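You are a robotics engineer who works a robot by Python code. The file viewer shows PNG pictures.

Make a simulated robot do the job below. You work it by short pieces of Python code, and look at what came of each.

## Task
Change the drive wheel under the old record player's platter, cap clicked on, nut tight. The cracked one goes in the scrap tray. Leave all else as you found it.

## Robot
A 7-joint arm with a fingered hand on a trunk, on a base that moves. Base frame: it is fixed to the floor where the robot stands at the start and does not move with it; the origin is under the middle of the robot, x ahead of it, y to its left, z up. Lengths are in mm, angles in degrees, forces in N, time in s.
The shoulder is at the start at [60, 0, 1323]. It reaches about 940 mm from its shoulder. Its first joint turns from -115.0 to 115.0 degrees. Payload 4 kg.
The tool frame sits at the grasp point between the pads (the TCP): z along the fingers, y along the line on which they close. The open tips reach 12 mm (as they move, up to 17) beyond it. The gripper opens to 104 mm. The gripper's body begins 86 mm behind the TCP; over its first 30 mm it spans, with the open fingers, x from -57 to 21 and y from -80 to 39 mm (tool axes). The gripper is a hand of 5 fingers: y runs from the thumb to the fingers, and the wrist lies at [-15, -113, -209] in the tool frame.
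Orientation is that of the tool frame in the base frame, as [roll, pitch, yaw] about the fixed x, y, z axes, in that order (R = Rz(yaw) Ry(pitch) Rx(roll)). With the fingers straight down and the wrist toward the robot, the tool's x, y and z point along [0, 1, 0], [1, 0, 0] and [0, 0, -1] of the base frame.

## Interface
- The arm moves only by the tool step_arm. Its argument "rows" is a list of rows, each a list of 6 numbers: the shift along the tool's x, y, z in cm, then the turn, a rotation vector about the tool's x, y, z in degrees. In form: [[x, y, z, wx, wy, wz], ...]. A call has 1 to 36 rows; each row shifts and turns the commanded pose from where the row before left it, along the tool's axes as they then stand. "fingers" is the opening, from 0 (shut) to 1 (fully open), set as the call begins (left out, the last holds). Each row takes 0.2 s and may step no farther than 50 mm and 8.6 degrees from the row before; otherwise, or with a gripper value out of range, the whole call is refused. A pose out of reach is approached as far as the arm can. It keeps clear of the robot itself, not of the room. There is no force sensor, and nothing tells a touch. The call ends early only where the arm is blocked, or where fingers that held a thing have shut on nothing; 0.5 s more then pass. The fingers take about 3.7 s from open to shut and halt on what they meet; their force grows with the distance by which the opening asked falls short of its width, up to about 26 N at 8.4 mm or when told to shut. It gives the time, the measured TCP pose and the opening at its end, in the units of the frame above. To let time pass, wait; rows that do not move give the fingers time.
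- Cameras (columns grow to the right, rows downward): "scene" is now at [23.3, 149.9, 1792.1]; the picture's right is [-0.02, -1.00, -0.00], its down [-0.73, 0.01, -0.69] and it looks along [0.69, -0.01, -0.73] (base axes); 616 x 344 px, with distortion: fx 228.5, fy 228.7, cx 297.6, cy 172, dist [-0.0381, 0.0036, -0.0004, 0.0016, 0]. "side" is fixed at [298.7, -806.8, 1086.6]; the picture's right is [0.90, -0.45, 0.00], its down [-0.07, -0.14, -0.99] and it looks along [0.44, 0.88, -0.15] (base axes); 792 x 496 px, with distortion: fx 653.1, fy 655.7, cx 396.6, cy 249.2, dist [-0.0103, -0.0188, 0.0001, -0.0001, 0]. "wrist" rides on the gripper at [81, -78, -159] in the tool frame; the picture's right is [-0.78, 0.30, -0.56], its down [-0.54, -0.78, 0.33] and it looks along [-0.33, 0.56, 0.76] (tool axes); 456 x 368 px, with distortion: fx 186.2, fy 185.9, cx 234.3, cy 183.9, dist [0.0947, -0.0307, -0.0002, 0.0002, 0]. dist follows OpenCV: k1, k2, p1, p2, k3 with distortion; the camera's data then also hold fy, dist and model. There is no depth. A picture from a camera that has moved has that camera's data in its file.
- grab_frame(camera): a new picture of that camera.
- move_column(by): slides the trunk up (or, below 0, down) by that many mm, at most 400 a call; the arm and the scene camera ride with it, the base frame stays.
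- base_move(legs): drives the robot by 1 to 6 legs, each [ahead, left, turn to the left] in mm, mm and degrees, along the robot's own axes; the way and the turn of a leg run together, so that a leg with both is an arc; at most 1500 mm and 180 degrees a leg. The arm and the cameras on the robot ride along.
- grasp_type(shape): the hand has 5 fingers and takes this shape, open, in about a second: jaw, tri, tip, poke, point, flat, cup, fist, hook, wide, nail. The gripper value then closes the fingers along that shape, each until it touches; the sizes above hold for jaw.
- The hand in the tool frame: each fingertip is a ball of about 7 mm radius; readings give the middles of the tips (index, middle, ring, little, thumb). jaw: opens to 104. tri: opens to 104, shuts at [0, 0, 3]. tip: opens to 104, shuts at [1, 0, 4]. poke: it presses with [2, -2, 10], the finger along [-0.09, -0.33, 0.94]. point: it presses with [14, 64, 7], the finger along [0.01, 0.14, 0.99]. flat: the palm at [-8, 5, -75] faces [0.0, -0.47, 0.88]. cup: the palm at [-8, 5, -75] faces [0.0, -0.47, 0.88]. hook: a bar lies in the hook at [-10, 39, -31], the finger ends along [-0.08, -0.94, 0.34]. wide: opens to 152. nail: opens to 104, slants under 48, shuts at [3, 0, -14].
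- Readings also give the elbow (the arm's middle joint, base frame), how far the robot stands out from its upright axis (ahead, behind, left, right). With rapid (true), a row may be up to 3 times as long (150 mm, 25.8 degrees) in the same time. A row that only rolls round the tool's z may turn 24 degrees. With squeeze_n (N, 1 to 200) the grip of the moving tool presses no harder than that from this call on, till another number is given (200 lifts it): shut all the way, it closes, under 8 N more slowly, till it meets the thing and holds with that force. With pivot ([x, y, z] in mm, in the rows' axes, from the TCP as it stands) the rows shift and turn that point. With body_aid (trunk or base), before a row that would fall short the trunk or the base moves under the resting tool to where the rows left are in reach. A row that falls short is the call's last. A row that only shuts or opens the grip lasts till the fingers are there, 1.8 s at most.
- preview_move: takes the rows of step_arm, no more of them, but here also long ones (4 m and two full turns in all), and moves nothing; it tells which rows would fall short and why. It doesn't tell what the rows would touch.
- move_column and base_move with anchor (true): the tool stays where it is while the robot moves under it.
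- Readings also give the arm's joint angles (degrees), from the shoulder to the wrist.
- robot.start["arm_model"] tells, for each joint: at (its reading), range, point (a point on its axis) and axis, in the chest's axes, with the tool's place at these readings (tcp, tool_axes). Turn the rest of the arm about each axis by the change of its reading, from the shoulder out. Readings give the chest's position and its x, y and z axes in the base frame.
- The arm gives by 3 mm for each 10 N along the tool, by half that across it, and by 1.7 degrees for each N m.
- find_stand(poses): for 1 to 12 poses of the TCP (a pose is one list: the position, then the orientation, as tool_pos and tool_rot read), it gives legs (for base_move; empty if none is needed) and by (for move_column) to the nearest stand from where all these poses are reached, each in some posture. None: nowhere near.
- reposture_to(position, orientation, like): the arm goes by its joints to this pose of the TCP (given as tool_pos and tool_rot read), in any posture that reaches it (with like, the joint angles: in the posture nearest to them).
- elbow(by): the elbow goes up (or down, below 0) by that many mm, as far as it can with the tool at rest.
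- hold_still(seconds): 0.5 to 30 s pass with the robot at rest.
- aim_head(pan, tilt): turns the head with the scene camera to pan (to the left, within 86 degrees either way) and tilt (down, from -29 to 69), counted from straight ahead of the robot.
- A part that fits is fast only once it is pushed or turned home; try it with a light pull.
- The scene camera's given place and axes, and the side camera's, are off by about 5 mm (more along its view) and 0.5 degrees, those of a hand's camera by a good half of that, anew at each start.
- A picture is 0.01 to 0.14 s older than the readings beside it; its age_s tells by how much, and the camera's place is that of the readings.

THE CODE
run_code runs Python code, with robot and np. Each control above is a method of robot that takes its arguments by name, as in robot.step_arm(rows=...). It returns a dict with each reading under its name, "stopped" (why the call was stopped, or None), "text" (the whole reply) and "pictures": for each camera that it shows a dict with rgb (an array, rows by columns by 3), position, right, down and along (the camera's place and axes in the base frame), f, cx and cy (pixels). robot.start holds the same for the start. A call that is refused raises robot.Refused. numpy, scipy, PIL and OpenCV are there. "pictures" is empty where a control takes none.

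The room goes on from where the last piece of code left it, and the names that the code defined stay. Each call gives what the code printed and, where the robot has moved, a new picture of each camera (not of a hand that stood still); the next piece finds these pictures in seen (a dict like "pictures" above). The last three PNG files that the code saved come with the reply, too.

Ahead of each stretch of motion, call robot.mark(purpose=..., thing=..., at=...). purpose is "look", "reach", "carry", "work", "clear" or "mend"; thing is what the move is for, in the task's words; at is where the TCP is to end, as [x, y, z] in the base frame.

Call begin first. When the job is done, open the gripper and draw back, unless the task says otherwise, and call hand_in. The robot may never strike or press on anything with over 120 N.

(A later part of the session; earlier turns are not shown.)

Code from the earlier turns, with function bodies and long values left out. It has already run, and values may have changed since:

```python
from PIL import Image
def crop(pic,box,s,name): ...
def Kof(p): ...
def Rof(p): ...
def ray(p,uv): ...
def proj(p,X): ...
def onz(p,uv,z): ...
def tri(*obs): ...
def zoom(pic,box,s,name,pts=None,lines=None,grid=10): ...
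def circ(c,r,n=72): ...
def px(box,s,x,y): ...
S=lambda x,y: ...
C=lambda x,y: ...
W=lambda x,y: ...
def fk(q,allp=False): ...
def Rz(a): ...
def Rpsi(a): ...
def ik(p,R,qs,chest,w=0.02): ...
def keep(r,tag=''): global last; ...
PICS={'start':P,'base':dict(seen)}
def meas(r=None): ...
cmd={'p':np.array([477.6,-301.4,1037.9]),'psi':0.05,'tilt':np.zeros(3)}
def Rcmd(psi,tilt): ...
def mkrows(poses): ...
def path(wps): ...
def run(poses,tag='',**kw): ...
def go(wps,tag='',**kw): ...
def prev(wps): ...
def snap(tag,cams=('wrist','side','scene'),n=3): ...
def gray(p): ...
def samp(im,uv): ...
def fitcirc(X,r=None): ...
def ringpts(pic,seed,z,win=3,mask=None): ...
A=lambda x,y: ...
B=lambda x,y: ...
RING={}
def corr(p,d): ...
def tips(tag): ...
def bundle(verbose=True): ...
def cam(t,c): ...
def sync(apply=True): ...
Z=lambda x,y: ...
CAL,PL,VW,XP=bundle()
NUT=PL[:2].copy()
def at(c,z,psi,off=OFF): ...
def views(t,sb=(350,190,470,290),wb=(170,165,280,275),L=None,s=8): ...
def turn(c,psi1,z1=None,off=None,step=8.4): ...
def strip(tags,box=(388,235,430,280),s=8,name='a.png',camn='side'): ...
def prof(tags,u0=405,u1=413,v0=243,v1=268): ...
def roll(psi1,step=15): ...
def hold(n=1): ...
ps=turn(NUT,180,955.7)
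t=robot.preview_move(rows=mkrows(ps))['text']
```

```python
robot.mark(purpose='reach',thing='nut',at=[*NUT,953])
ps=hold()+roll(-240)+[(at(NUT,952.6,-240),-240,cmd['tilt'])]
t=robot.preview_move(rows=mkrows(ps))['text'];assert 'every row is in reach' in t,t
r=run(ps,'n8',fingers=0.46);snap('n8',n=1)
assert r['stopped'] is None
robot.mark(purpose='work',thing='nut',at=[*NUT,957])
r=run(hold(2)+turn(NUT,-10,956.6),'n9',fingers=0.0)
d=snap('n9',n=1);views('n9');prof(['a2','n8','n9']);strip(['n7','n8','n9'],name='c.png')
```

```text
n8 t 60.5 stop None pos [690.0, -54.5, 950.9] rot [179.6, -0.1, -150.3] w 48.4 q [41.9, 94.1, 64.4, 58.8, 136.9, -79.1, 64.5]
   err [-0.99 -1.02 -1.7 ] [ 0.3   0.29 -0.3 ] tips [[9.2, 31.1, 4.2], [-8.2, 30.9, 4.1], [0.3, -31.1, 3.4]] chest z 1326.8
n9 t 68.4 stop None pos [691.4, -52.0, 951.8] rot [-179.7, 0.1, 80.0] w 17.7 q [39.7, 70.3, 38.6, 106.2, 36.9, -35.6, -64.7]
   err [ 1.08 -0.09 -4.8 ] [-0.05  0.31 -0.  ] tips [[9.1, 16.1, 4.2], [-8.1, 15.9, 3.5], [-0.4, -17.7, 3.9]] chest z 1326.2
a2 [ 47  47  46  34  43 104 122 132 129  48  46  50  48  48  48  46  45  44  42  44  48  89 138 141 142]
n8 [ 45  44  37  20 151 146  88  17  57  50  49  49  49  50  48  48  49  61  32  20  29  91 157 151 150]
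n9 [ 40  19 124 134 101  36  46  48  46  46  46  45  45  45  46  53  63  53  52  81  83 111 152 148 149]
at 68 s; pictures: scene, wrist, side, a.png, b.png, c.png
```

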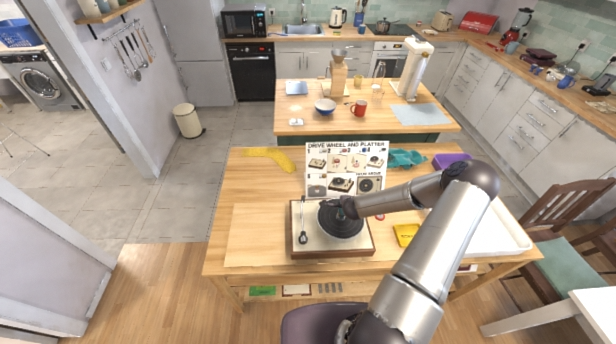

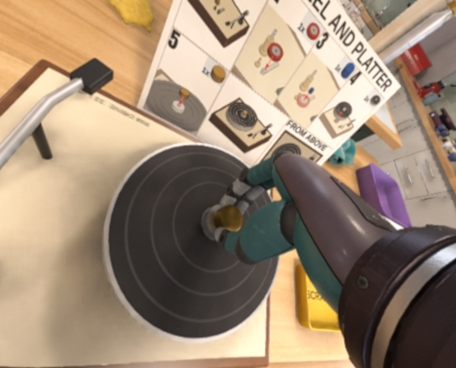

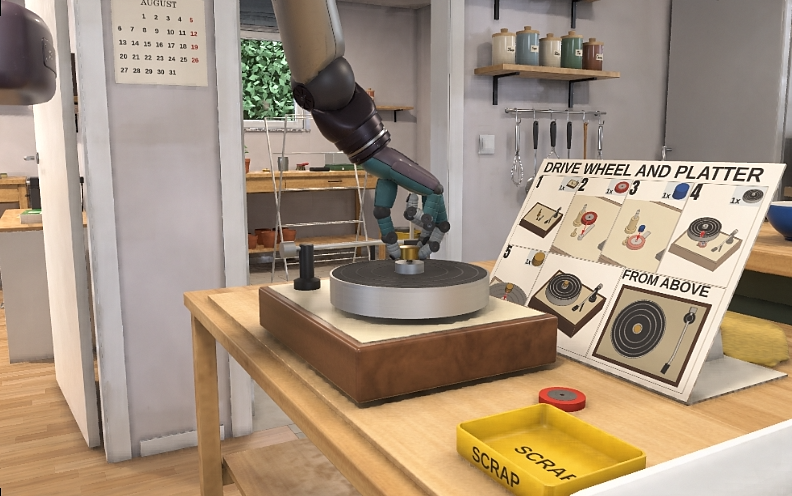

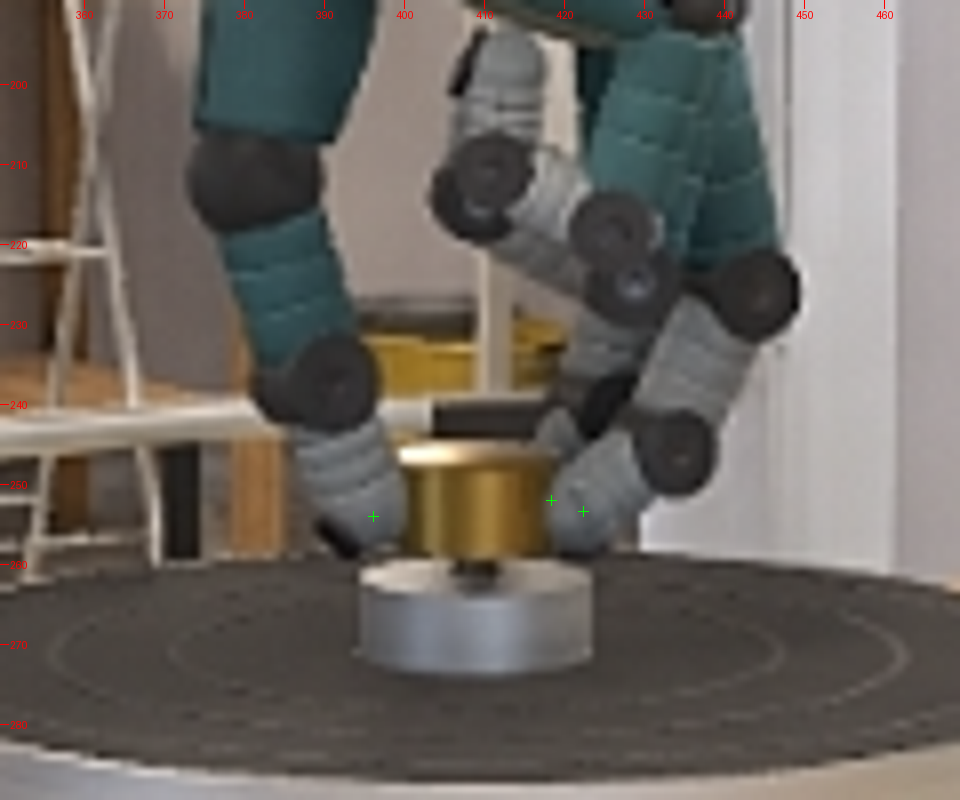

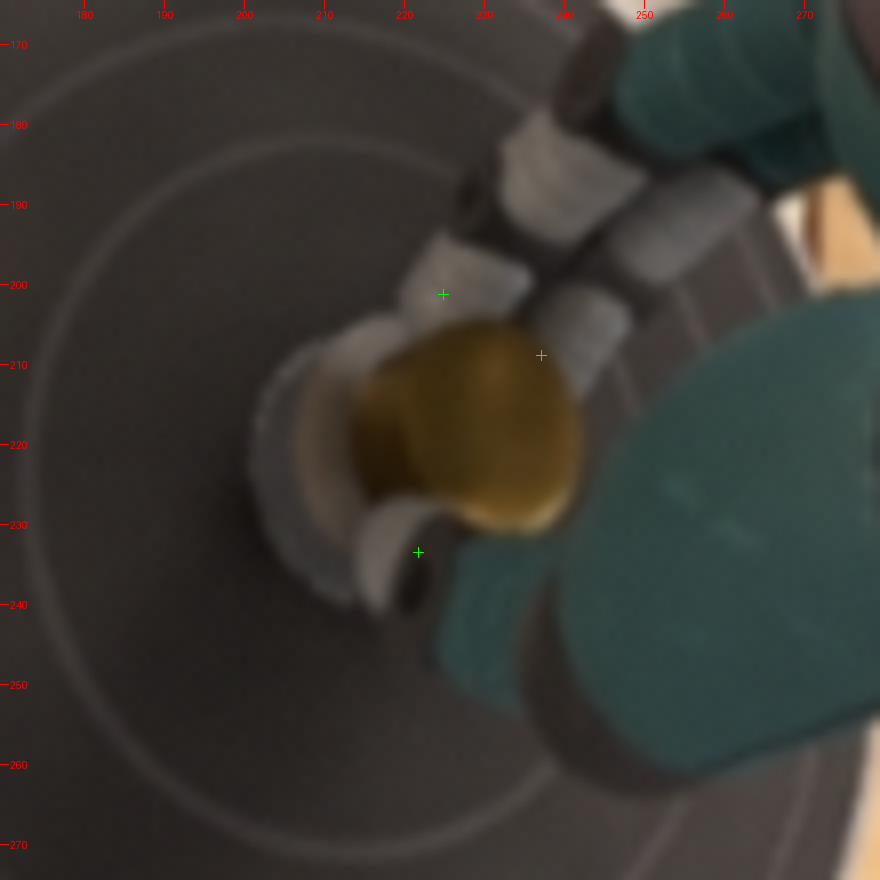

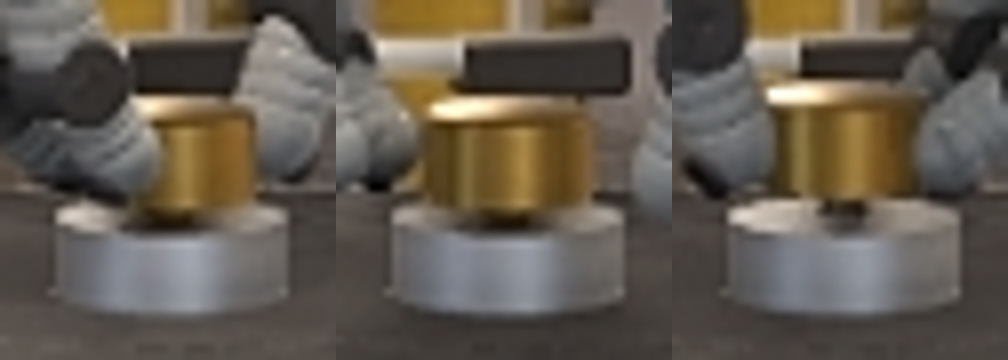

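```python
sync()
robot.mark(purpose='carry',thing='nut',at=[600,-255,820])
r=go([(cmd['p']+[0,0,6],None,2),(cmd['p']+[0,0,22],None,6)],'n10')
d=snap('n10',n=1);views('n10');strip(['n8','n9','n10'],box=(388,220,430,280),name='c.png');sync(False)
```

```text
sync [-0.01 -0.41 -3.56] [0.21 0.45 0.55]
n10 t 70.0 stop None pos [692.1, -52.6, 975.6] rot [-179.7, 0.1, 80.0] w 16.6 q [39.5, 66.3, 38.7, 107.8, 40.0, -34.1, -65.4]
   err [ 1.79 -0.28  0.56] [-0.05  0.31 -0.  ] tips [[9.5, 15.5, 4.2], [-8.7, 15.5, 4.5], [-1.0, -16.6, 2.1]] chest z 1326.2
sync [ 0.05 -0.04  0.04] [0.32 0.51 0.37]
at 70 s; pictures: scene, wrist, side, a.png, b.png, c.png
```

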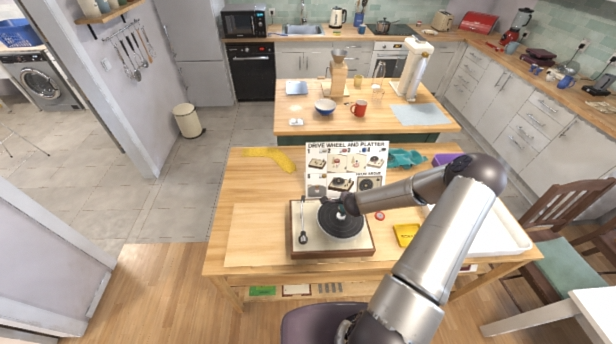

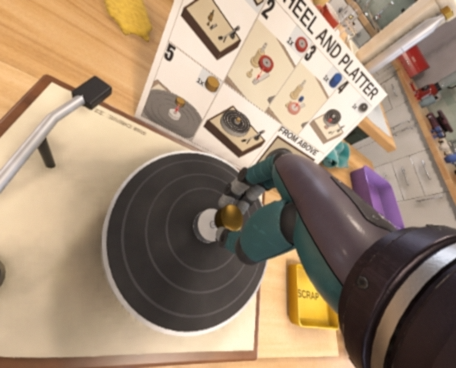

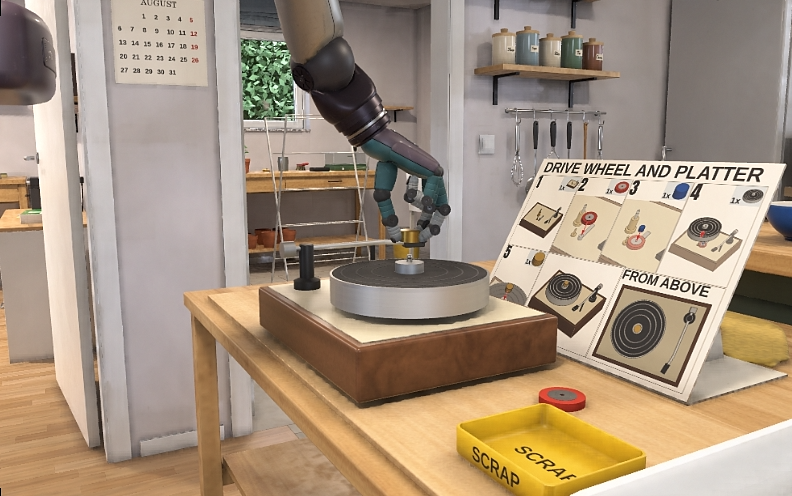

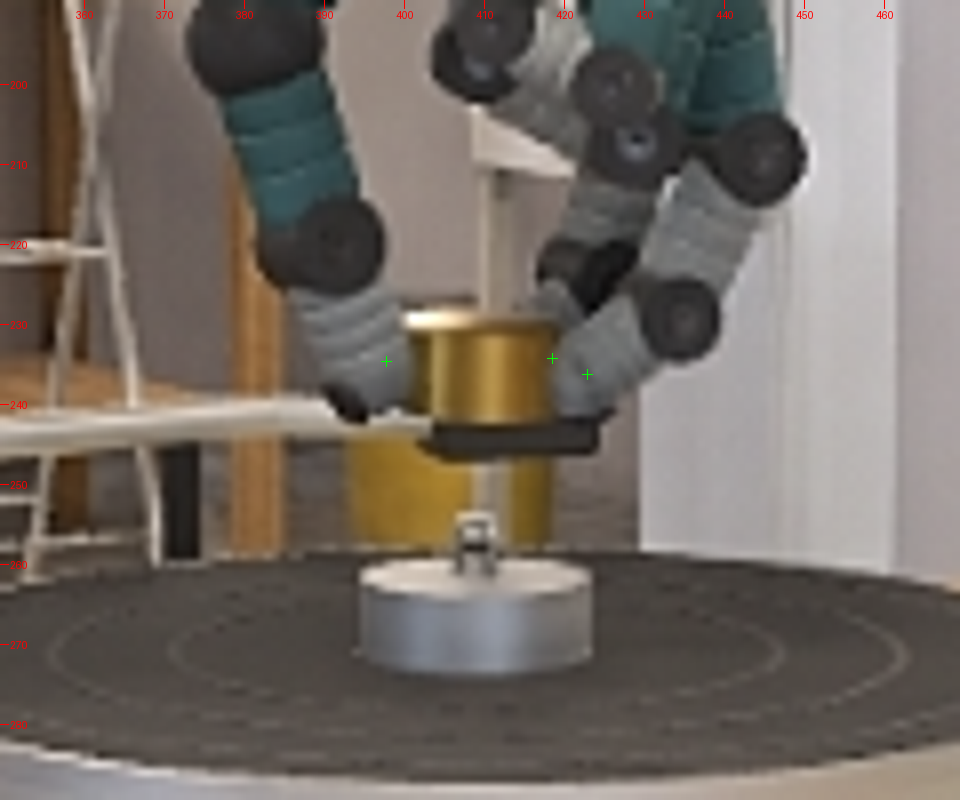

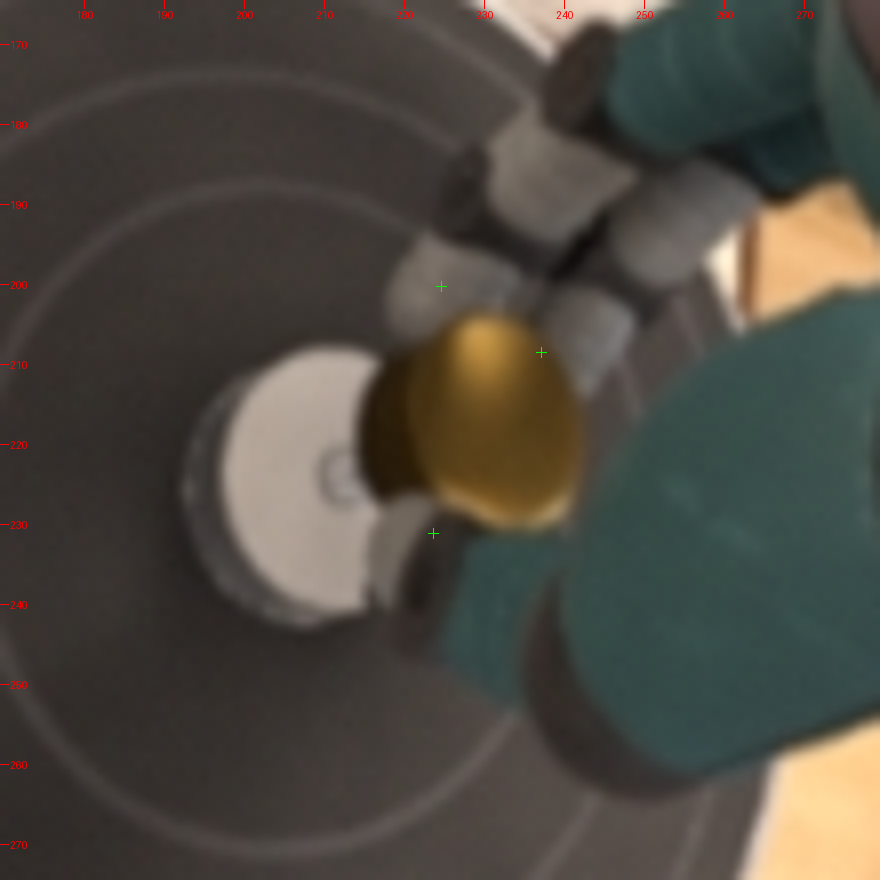

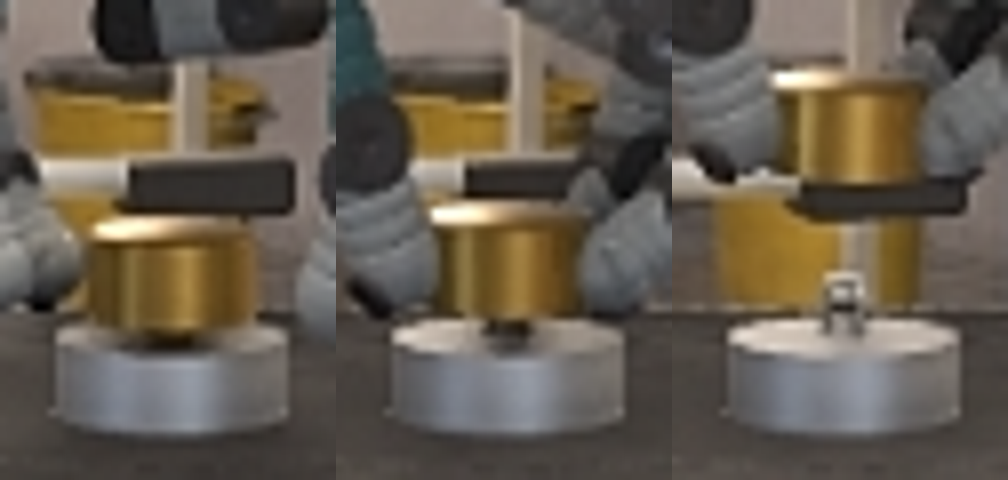

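```python
def auto_rings(t,mask=lambda u:u[0]>215):
    w=PICS[t]['wrist'];c=cam(t,'wrist')
    for i,rr in enumerate((50,70,90)):
        RING[t,i]=ringpts(w,proj(c,circ([*PL[:3]],rr,8)),920.6,mask=mask)
for t in ('n5','n10','n4'): auto_rings(t)
CAL,PL,VW,XP=bundle()
WH=XP['wheel']
Lw=[circ(WH,24),circ(WH-[0,0,10],24),circ(WH,15),circ(WH,2.5)]
zoom(cam('n10','side'),(530,375,595,420),16,'a.png',lines=[proj(cam('n10','side'),l) for l in Lw])
zoom(cam('a3','wrist'),(250,290,300,345),16,'b.png',lines=[proj(cam('a3','wrist'),l) for l in Lw])
zoom(cam('n10','wrist'),(170,0,390,170),6,'c.png',grid=0)
```

```text
[690.12 -53.3   49.89] 0.07248333758838207 29
[690.21 -53.3   69.82] 0.08165750366747149 29
[690.22 -53.44  89.72] 0.09352369285754163 29
[690.7  -53.19  49.73] 0.11560202521257881 34
[690.66 -53.13  69.59] 0.12728849767961198 33
[690.7  -53.29  89.63] 0.09346799857994002 31
[689.71 -54.2   49.99] 0.0637218188457543 29
[689.75 -54.26  69.87] 0.08839858623033346 29
[689.72 -54.11  89.95] 0.06935350072747873 29
cost 42.15117810582444 {'wrist': array([ 2.59, -0.36, -4.9 ,  0.22,  0.14, -0.02]), 'side': array([-1.99,  0.08,  0.76, -0.08,  0.05,  0.24]), 'scene': array([ 1.63,  1.26,  1.2 , -0.47,  0.08, -0.51])} 
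platter [690.87 -53.12 925.89  49.91  69.82  89.79] [0.59 0.49 0.73 0.1  0.1  0.12 3.1  3.16 3.89 0.21 0.21 0.2  3.81 3.81 5.85 0.3  0.28 0.39 0.29 0.3  0.7  0.12 0.17 0.22] 
 {('a2', 'wrist'): array([-0.18, -0.15, -0.38,  0.02, -0.05,  0.  ]), ('a3', 'wrist'): array([-0.32,  0.39, -0.4 , -0.01, -0.03, -0.02]), ('base', 'wrist'): array([ 0.32, -0.36, -0.48,  0.01,  0.03,  0.02]), ('n10', 'wrist'): array([-0.16, -0.52,  0.06,  0.06, -0.02,  0.01]), ('n4', 'wrist'): array([ 0.23,  0.65,  0.6 , -0.06,  0.03, -0.02]), ('n5', 'wrist'): array([ 0.23, -0.03,  0.67,  0.02,  0.03, -0.01]), ('start', 'scene'): array([ 0.23,  0.18,  0.06, -0.11,  0.02, -0.12]), ('start', 'wrist'): array([ 0.54,  0.21, -0.98, -0.  ,  0.11,  0.08])} 
 {'deckFR': array([ 825.39, -169.78,  878.63]), 'deckNL': array([556.93, 157.49, 878.15]), 'deckNR': array([ 567.  , -180.15,  879.17]), 'fromabove': array([ 923.44, -227.75,  860.36]), 'nuttop': array([690.84, -53.06, 951.83]), 'sheetBR': array([ 898.99, -329.58,  801.81]), 'sheetTL': array([1030.68,   96.09, 1065.77]), 'sheetTR': array([1044.03, -325.6 , 1066.75]), 'wheel': array([ 762.78, -275.09,  818.86])}
at 70 s; pictures: a.png, b.png, c.png
```

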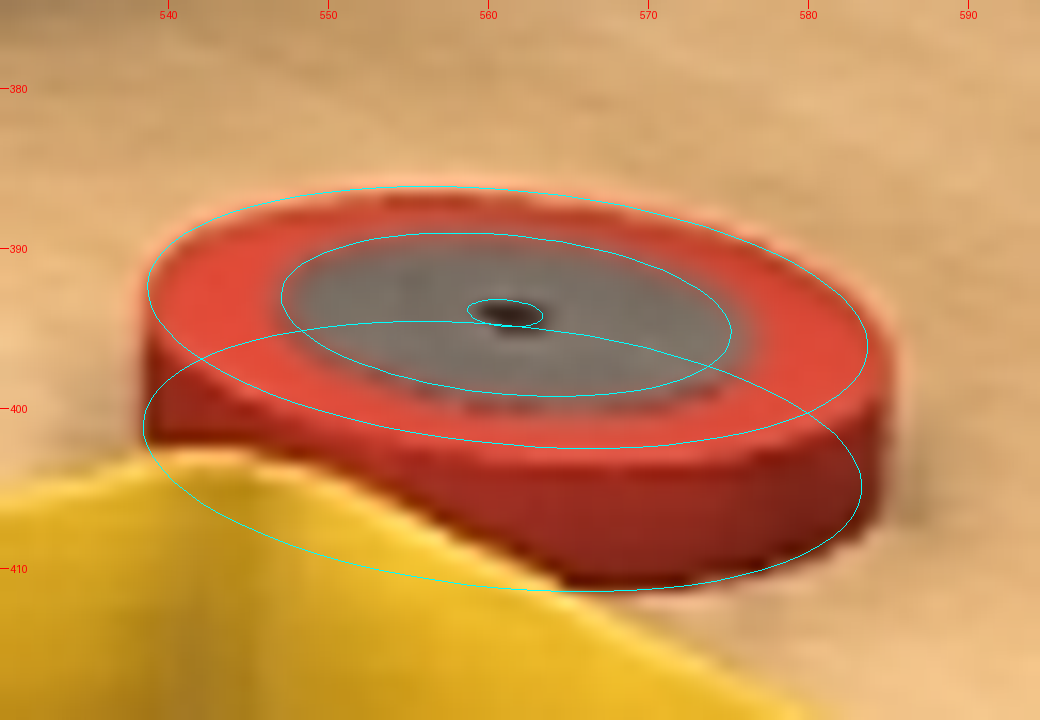

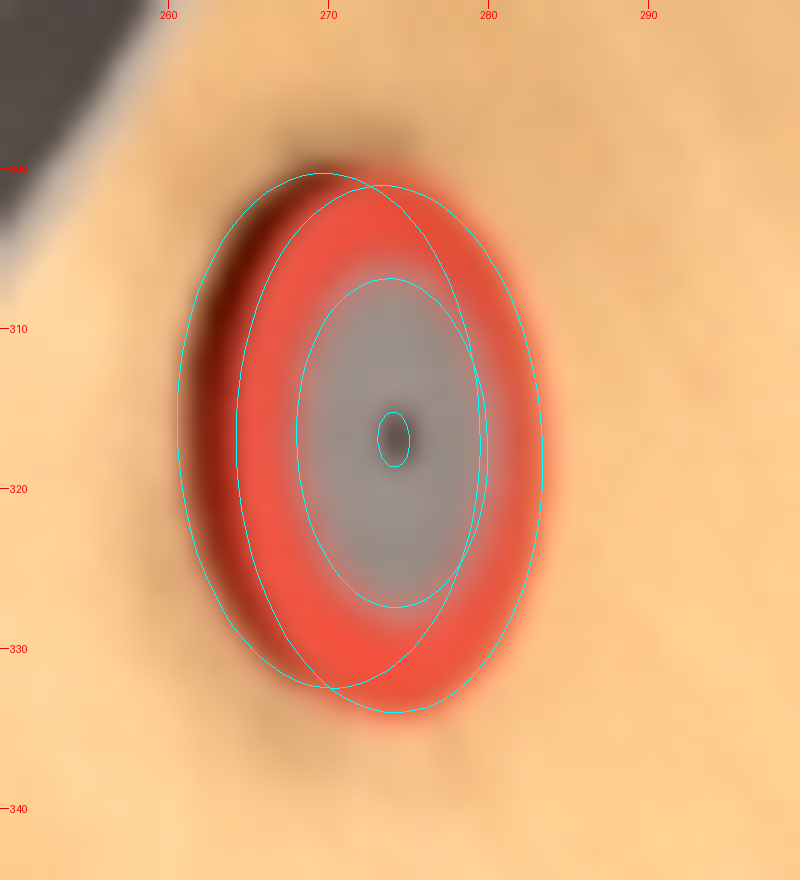

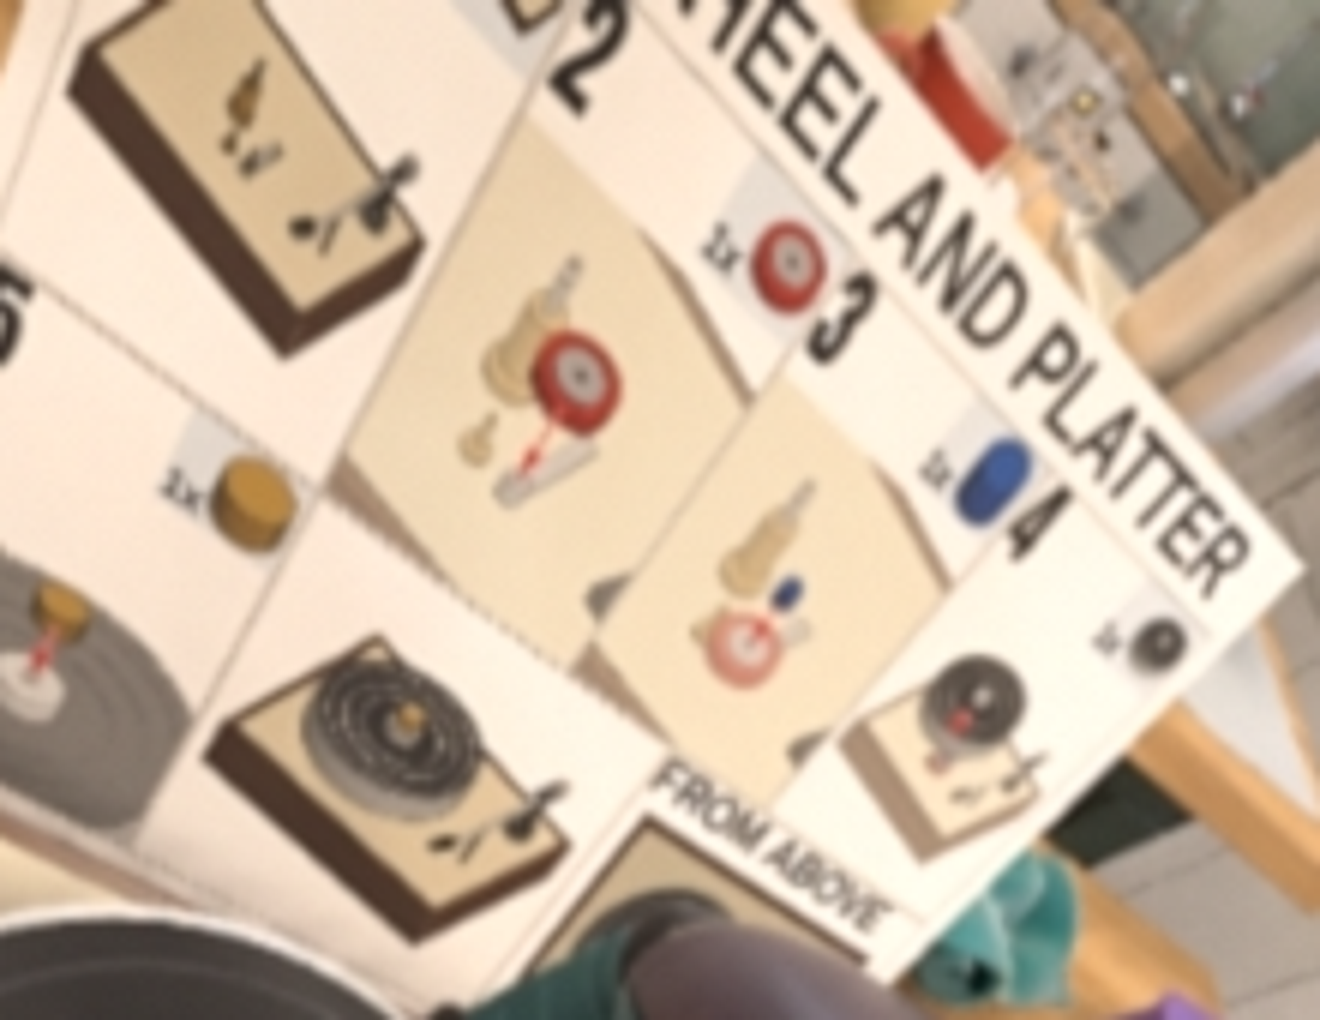

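```python
from scipy.ndimage import gaussian_filter1d
def flow(pts,psi1=None,vmax=36,v0=10,v1=4,acc=9,rad=14,span=(0.1,0.85),tilt1=None):
    Q=np.array([cmd['p']]+[np.array(p,float) for p in pts]);s=np.r_[0,np.cumsum(np.linalg.norm(np.diff(Q,axis=0),axis=1))]
    t=np.linspace(0,s[-1],int(s[-1])+2);X=np.array([np.interp(t,s,Q[:,i]) for i in range(3)]).T
    if rad:
        n=len(X);E=np.r_[2*X[0]-X[:0:-1],X,2*X[-1]-X[-2::-1]];X=gaussian_filter1d(E,rad,axis=0,truncate=2.5)[n-1:2*n-1];X[-1]=Q[-1]
    t=np.r_[0,np.cumsum(np.linalg.norm(np.diff(X,axis=0),axis=1))];Lt=t[-1]
    p0=cmd['psi'];psi1=p0 if psi1 is None else psi1;t0=cmd['tilt'];t1=t0 if tilt1 is None else np.array(tilt1,float)
    fr=np.clip((t/Lt-span[0])/(span[1]-span[0]),0,1);ang=np.hypot(psi1-p0,np.linalg.norm(t1-t0))
    v=np.minimum(vmax,np.minimum(np.sqrt(v0**2+2*acc*t),np.sqrt(v1**2+2*acc*(Lt-t))))
    v=np.minimum(v,8.0/np.maximum(1e-6,np.gradient(fr,t)*ang))
    T=np.r_[0,np.cumsum(np.diff(t)/np.minimum(v[1:],v[:-1]))];n=int(np.ceil(T[-1]));out=[]
    for k in range(1,n+1):
        u=np.interp(T[-1]*k/n,T,t);f=np.interp(u,t,fr)
        out.append((np.array([np.interp(u,t,X[:,i]) for i in range(3)]),p0+(psi1-p0)*f,t0+(t1-t0)*f))
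    return out
def then(ps,*steps):
    for s in steps: ps=ps+[(ps[-1][0]+np.array(s,float),ps[-1][1],ps[-1][2])]
    return ps
def ok(ps):
    t=robot.preview_move(rows=mkrows(ps))['text'];assert 'every row is in reach' in t,t;return ps
NUT=PL[:2].copy()
ps=flow([[645,-200,975],[620,-255,925],[620,-255,824]],v1=3)
ps=then(ps,[0,0,-3],[0,0,-2.5])
print(np.array([p[0] for p in ps]))
r=run(ok(ps),'n11')
d=snap('n11',n=1)
def box(t,c,X,w,h):
    u,v=proj(cam(t,c),X)[0].round().astype(int);return (int(u-w//2),int(v-h//2),int(u+w//2),int(v+h//2))
views('n11',sb=box('n11','side',cmd['p'],120,100))
```

```text
[[ 686.57  -64.52  975.04]
 [ 680.55  -84.15  975.03]
 [ 672.24 -111.21  975.02]
 [ 662.46 -143.09  975.02]
 [ 652.64 -175.07  974.95]
 [ 642.14 -205.63  968.05]
 [ 631.39 -229.94  947.79]
 [ 621.88 -250.86  923.8 ]
 [ 620.   -255.    891.05]
 [ 620.   -255.    862.65]
 [ 620.   -255.    842.02]
 [ 620.   -255.    829.17]
 [ 620.   -255.    824.  ]
 [ 620.   -255.    821.  ]
 [ 620.   -255.    818.5 ]]
n11 t 73.7 stop None pos [620.1, -255.0, 820.3] rot [-179.7, 0.0, 80.0] w 17.8 q [69.1, 91.6, 35.9, 89.4, 8.7, -18.9, -74.4]
   err [0.1 0.  1.8] [ 0.05  0.3  -0.  ] tips [[9.3, 14.7, 3.6], [-8.9, 15.3, 4.1], [-0.3, -18.1, 3.0]] chest z 1323.5
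at 74 s; pictures: scene, wrist, side, a.png, b.png
```

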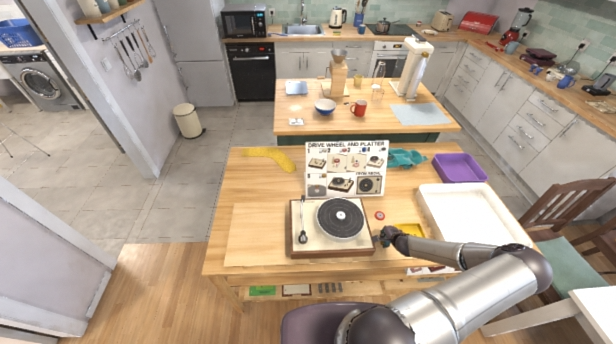

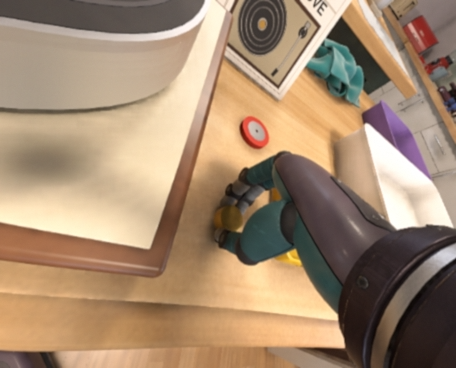

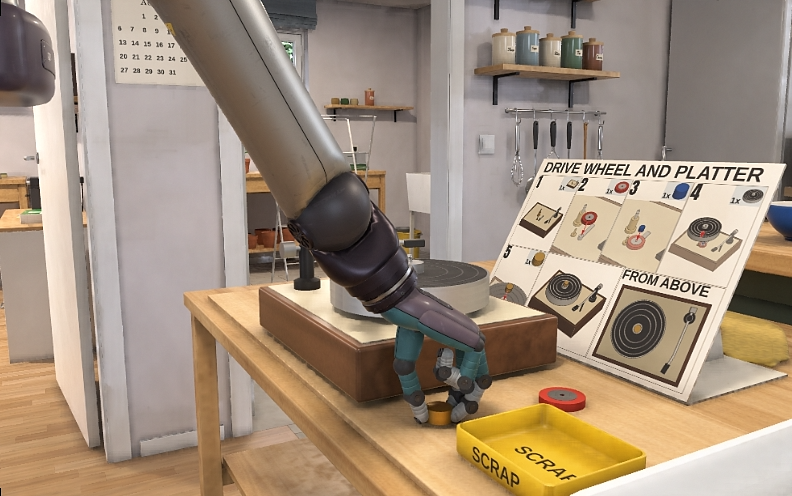

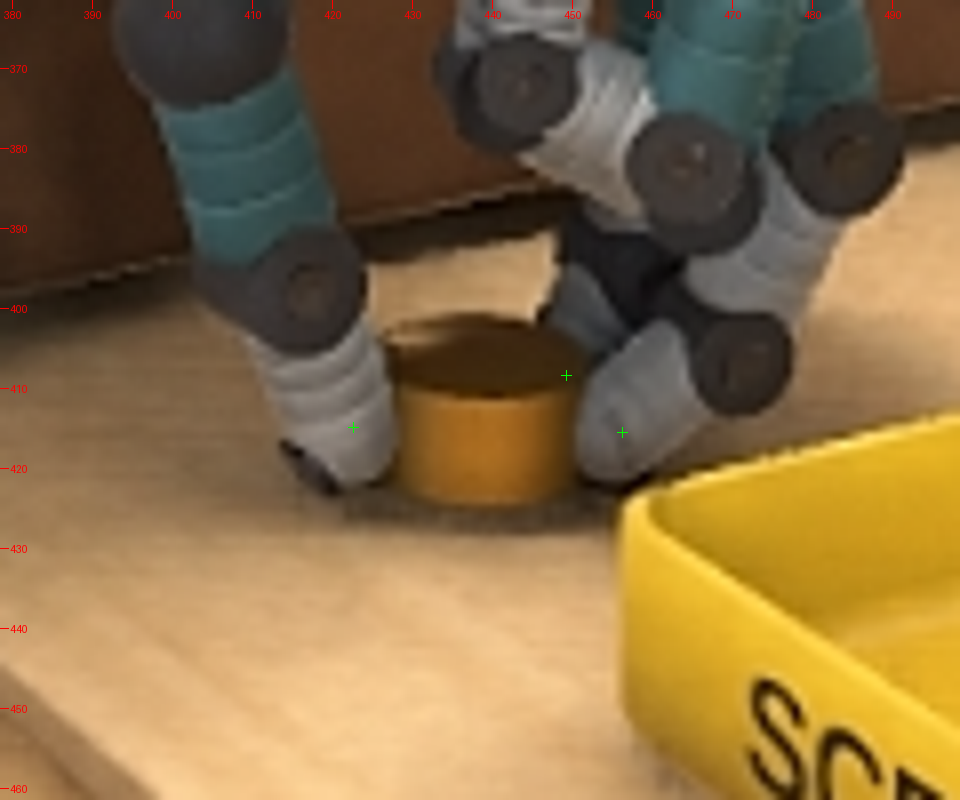

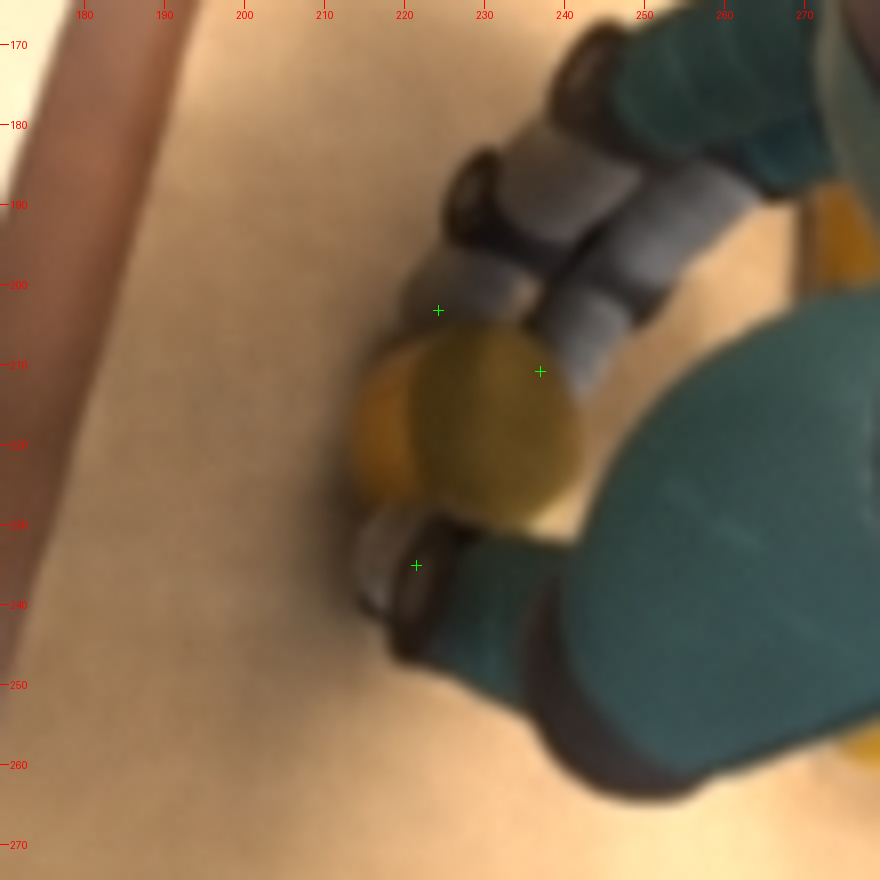

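```python
robot.mark(purpose='clear',thing='nut',at=[620,-255,820])
r=run(hold(),'n12',fingers=0.52);snap('n12',n=1);sync()
robot.mark(purpose='reach',thing='platter',at=[*NUT,936])
ps=flow([[620,-255,925],[645,-200,978],[*NUT,978],[*NUT,955]],v1=4,rad=10)
r=run(ok(ps),'p0');snap('p0',n=1);sync()
views('n12',sb=box('n12','side',[620,-255,820],120,100))
Image.open('a.png').save('c.png')
L=[circ([*NUT,925],19),circ([*NUT,937],19),circ([*NUT,925.9],49.9)]
views('p0',L=L)
```

```text
n12 t 76.2 stop None pos [620.1, -255.3, 820.3] rot [180.0, -0.1, 79.9] w 52.5 q [69.5, 91.9, 36.2, 89.5, 8.1, -19.1, -74.5]
   err [ 0.1 -0.3  1.8] [ 0.1  -0.02 -0.1 ] tips [[9.0, 36.9, 3.3], [-9.2, 32.9, 3.9], [0.8, -36.1, 2.8]] chest z 1323.5
sync [-0.76  0.08 -0.5 ] [0.2  0.36 0.32]
p0 t 79.5 stop None pos [691.9, -52.4, 955.7] rot [-179.8, 0.0, 79.9] w 54.6 q [39.5, 69.7, 38.2, 106.3, 36.7, -35.2, -64.1]
   err [1.03 0.72 0.7 ] [ 0.03  0.2  -0.1 ] tips [[10.0, 34.2, 3.7], [-8.6, 35.6, 3.8], [-0.4, -35.4, 3.5]] chest z 1326.5
sync [ 0.86 -0.41  0.08] [0.47 0.6  0.31]
at 79 s; pictures: scene, wrist, side, c.png, a.png, b.png
```

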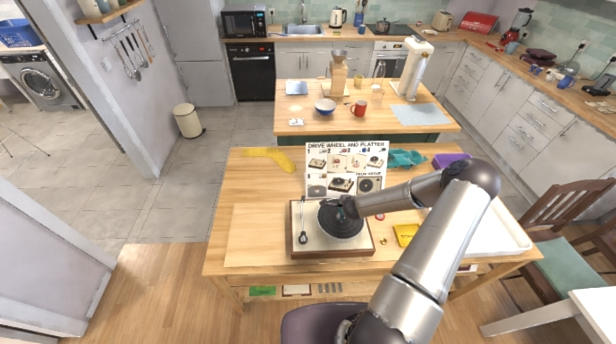

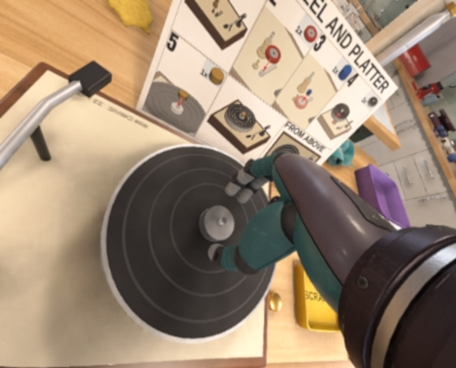

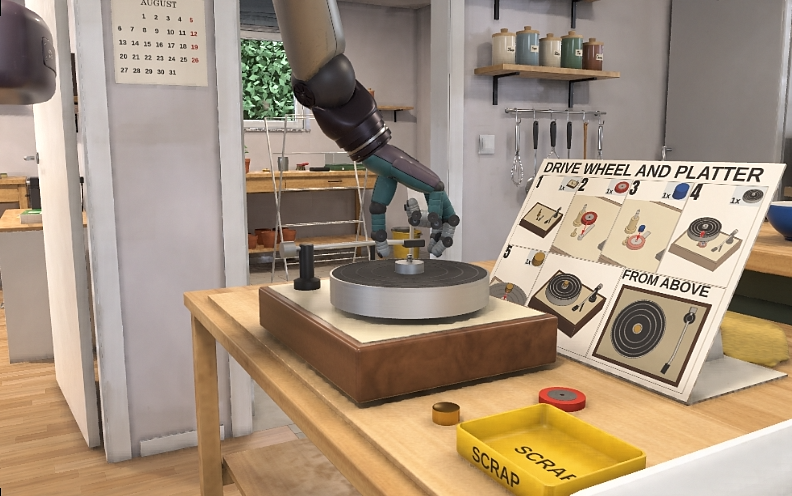

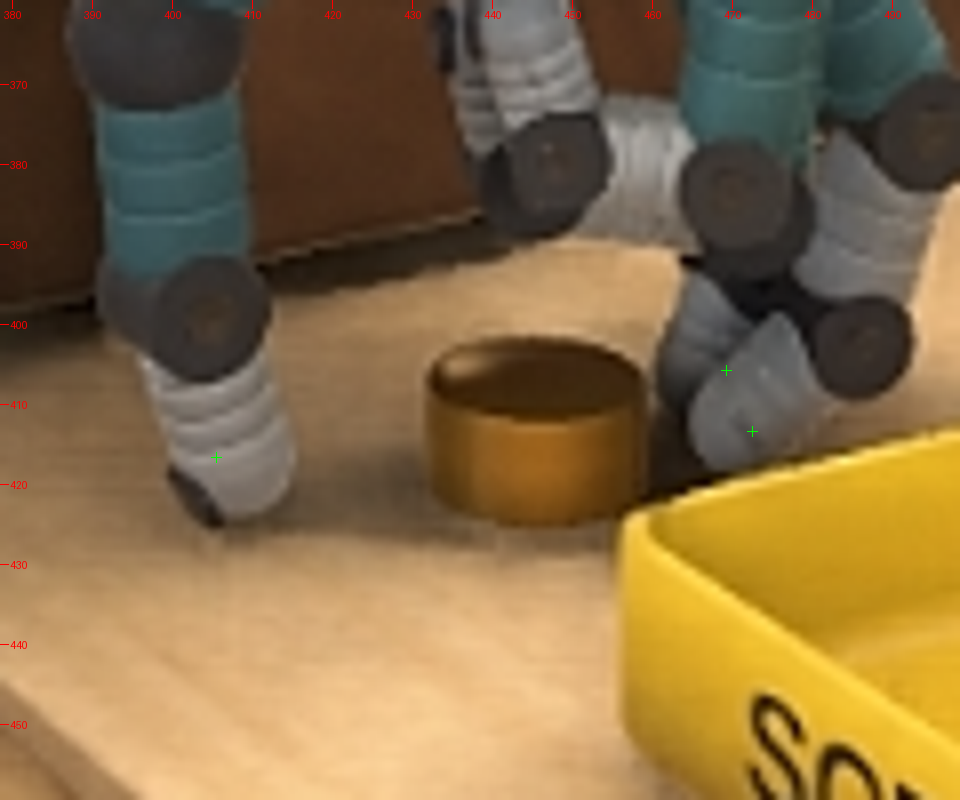

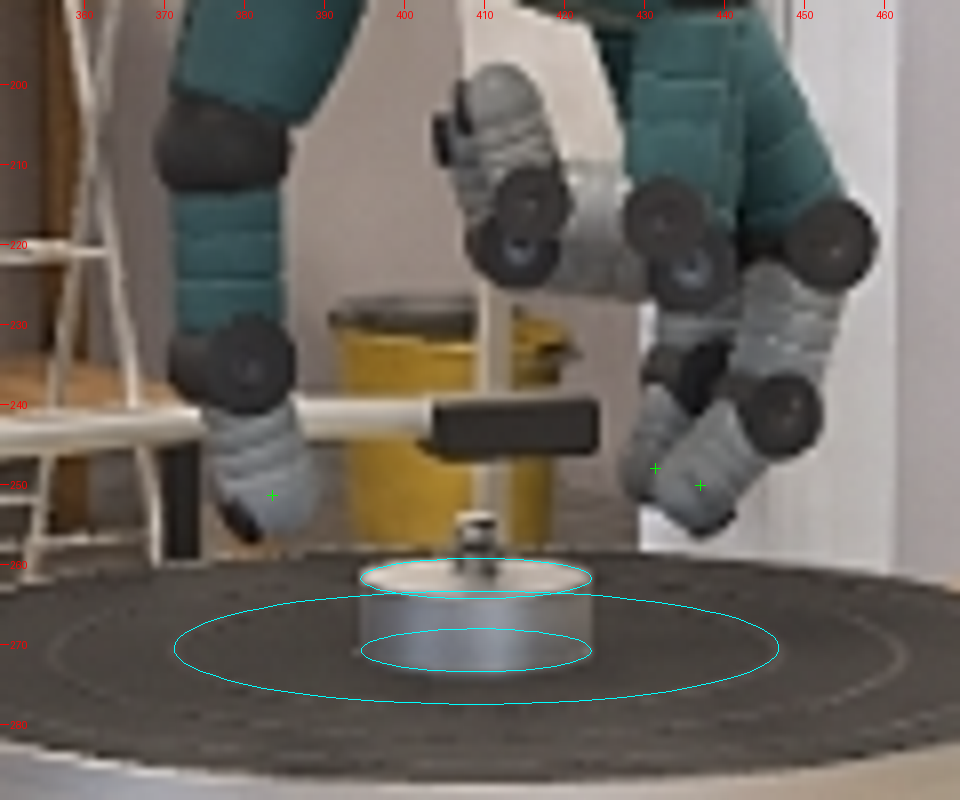

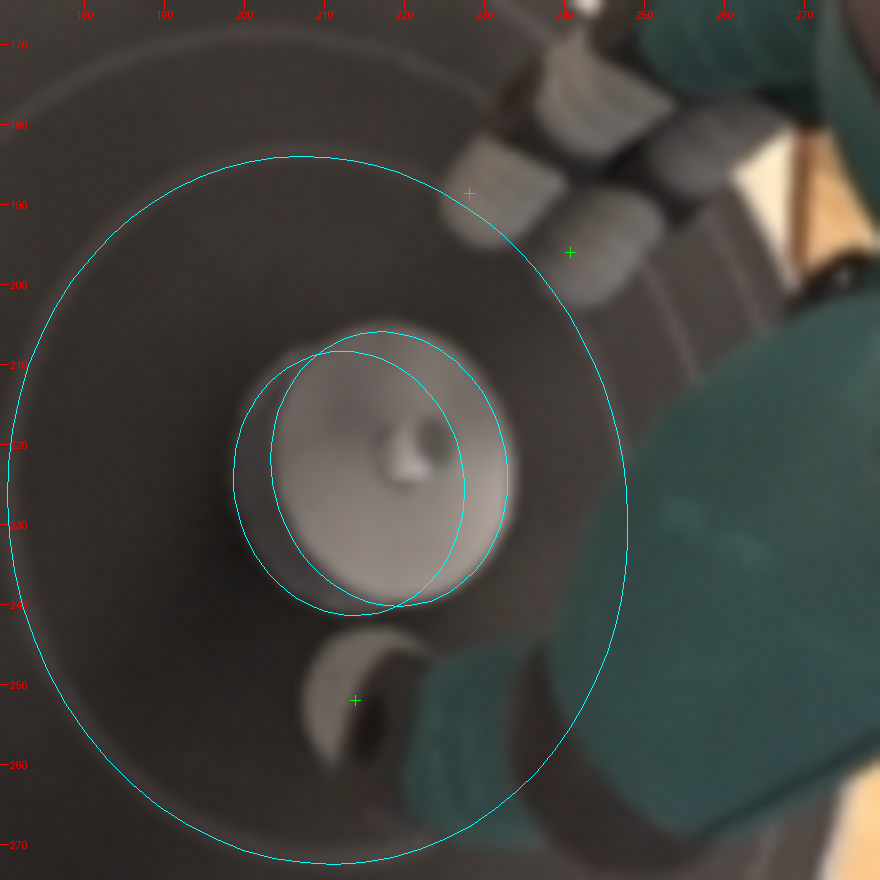

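```python
r=run(flow([at(NUT,936.4,-10,np.array([-.2,.4,0]))],rad=0,v0=6,v1=2,acc=3),'p1');snap('p1',n=1)
r=run(hold(2),'p2',fingers=0.0);snap('p2',n=1)
robot.mark(purpose='carry',thing='platter',at=[700,325,858])
r=go([(cmd['p']+[0,0,12],None,3)],'p3');snap('p3',n=1)
views('p3');strip(['p1','p2','p3'],box=(378,230,440,290),s=7,name='c.png')
```

```text
p1 t 80.7 stop None pos [690.4, -52.8, 936.8] rot [-179.9, 0.0, 79.9] w 54.6 q [39.3, 72.9, 37.6, 104.9, 33.8, -36.2, -62.8]
   err [-0.11  0.05  0.4 ] [ 0.02  0.1  -0.1 ] tips [[10.0, 34.2, 3.7], [-8.6, 35.6, 3.8], [-0.4, -35.4, 3.5]] chest z 1326.5
p2 t 83.0 stop None pos [690.4, -52.7, 936.4] rot [-179.9, 0.0, 79.9] w 25.3 q [39.3, 73.0, 37.6, 104.9, 33.7, -36.3, -62.7]
   err [-0.11  0.15  0.  ] [ 0.02  0.1  -0.1 ] tips [[9.5, 20.0, 3.9], [-8.1, 20.6, 3.9], [1.2, -22.4, 3.5]] chest z 1326.5
p3 t 84.5 stop None pos [690.1, -53.5, 948.9] rot [-179.8, 0.1, 79.9] w 24.2 q [40.0, 71.1, 38.7, 106.1, 35.8, -36.1, -64.3]
   err [-0.41 -0.65  0.5 ] [-0.06  0.21 -0.1 ] tips [[10.3, 20.0, 4.6], [-8.1, 20.6, 3.9], [1.2, -22.4, 3.5]] chest z 1326.0
at 85 s; pictures: scene, wrist, side, a.png, b.png, c.png
```

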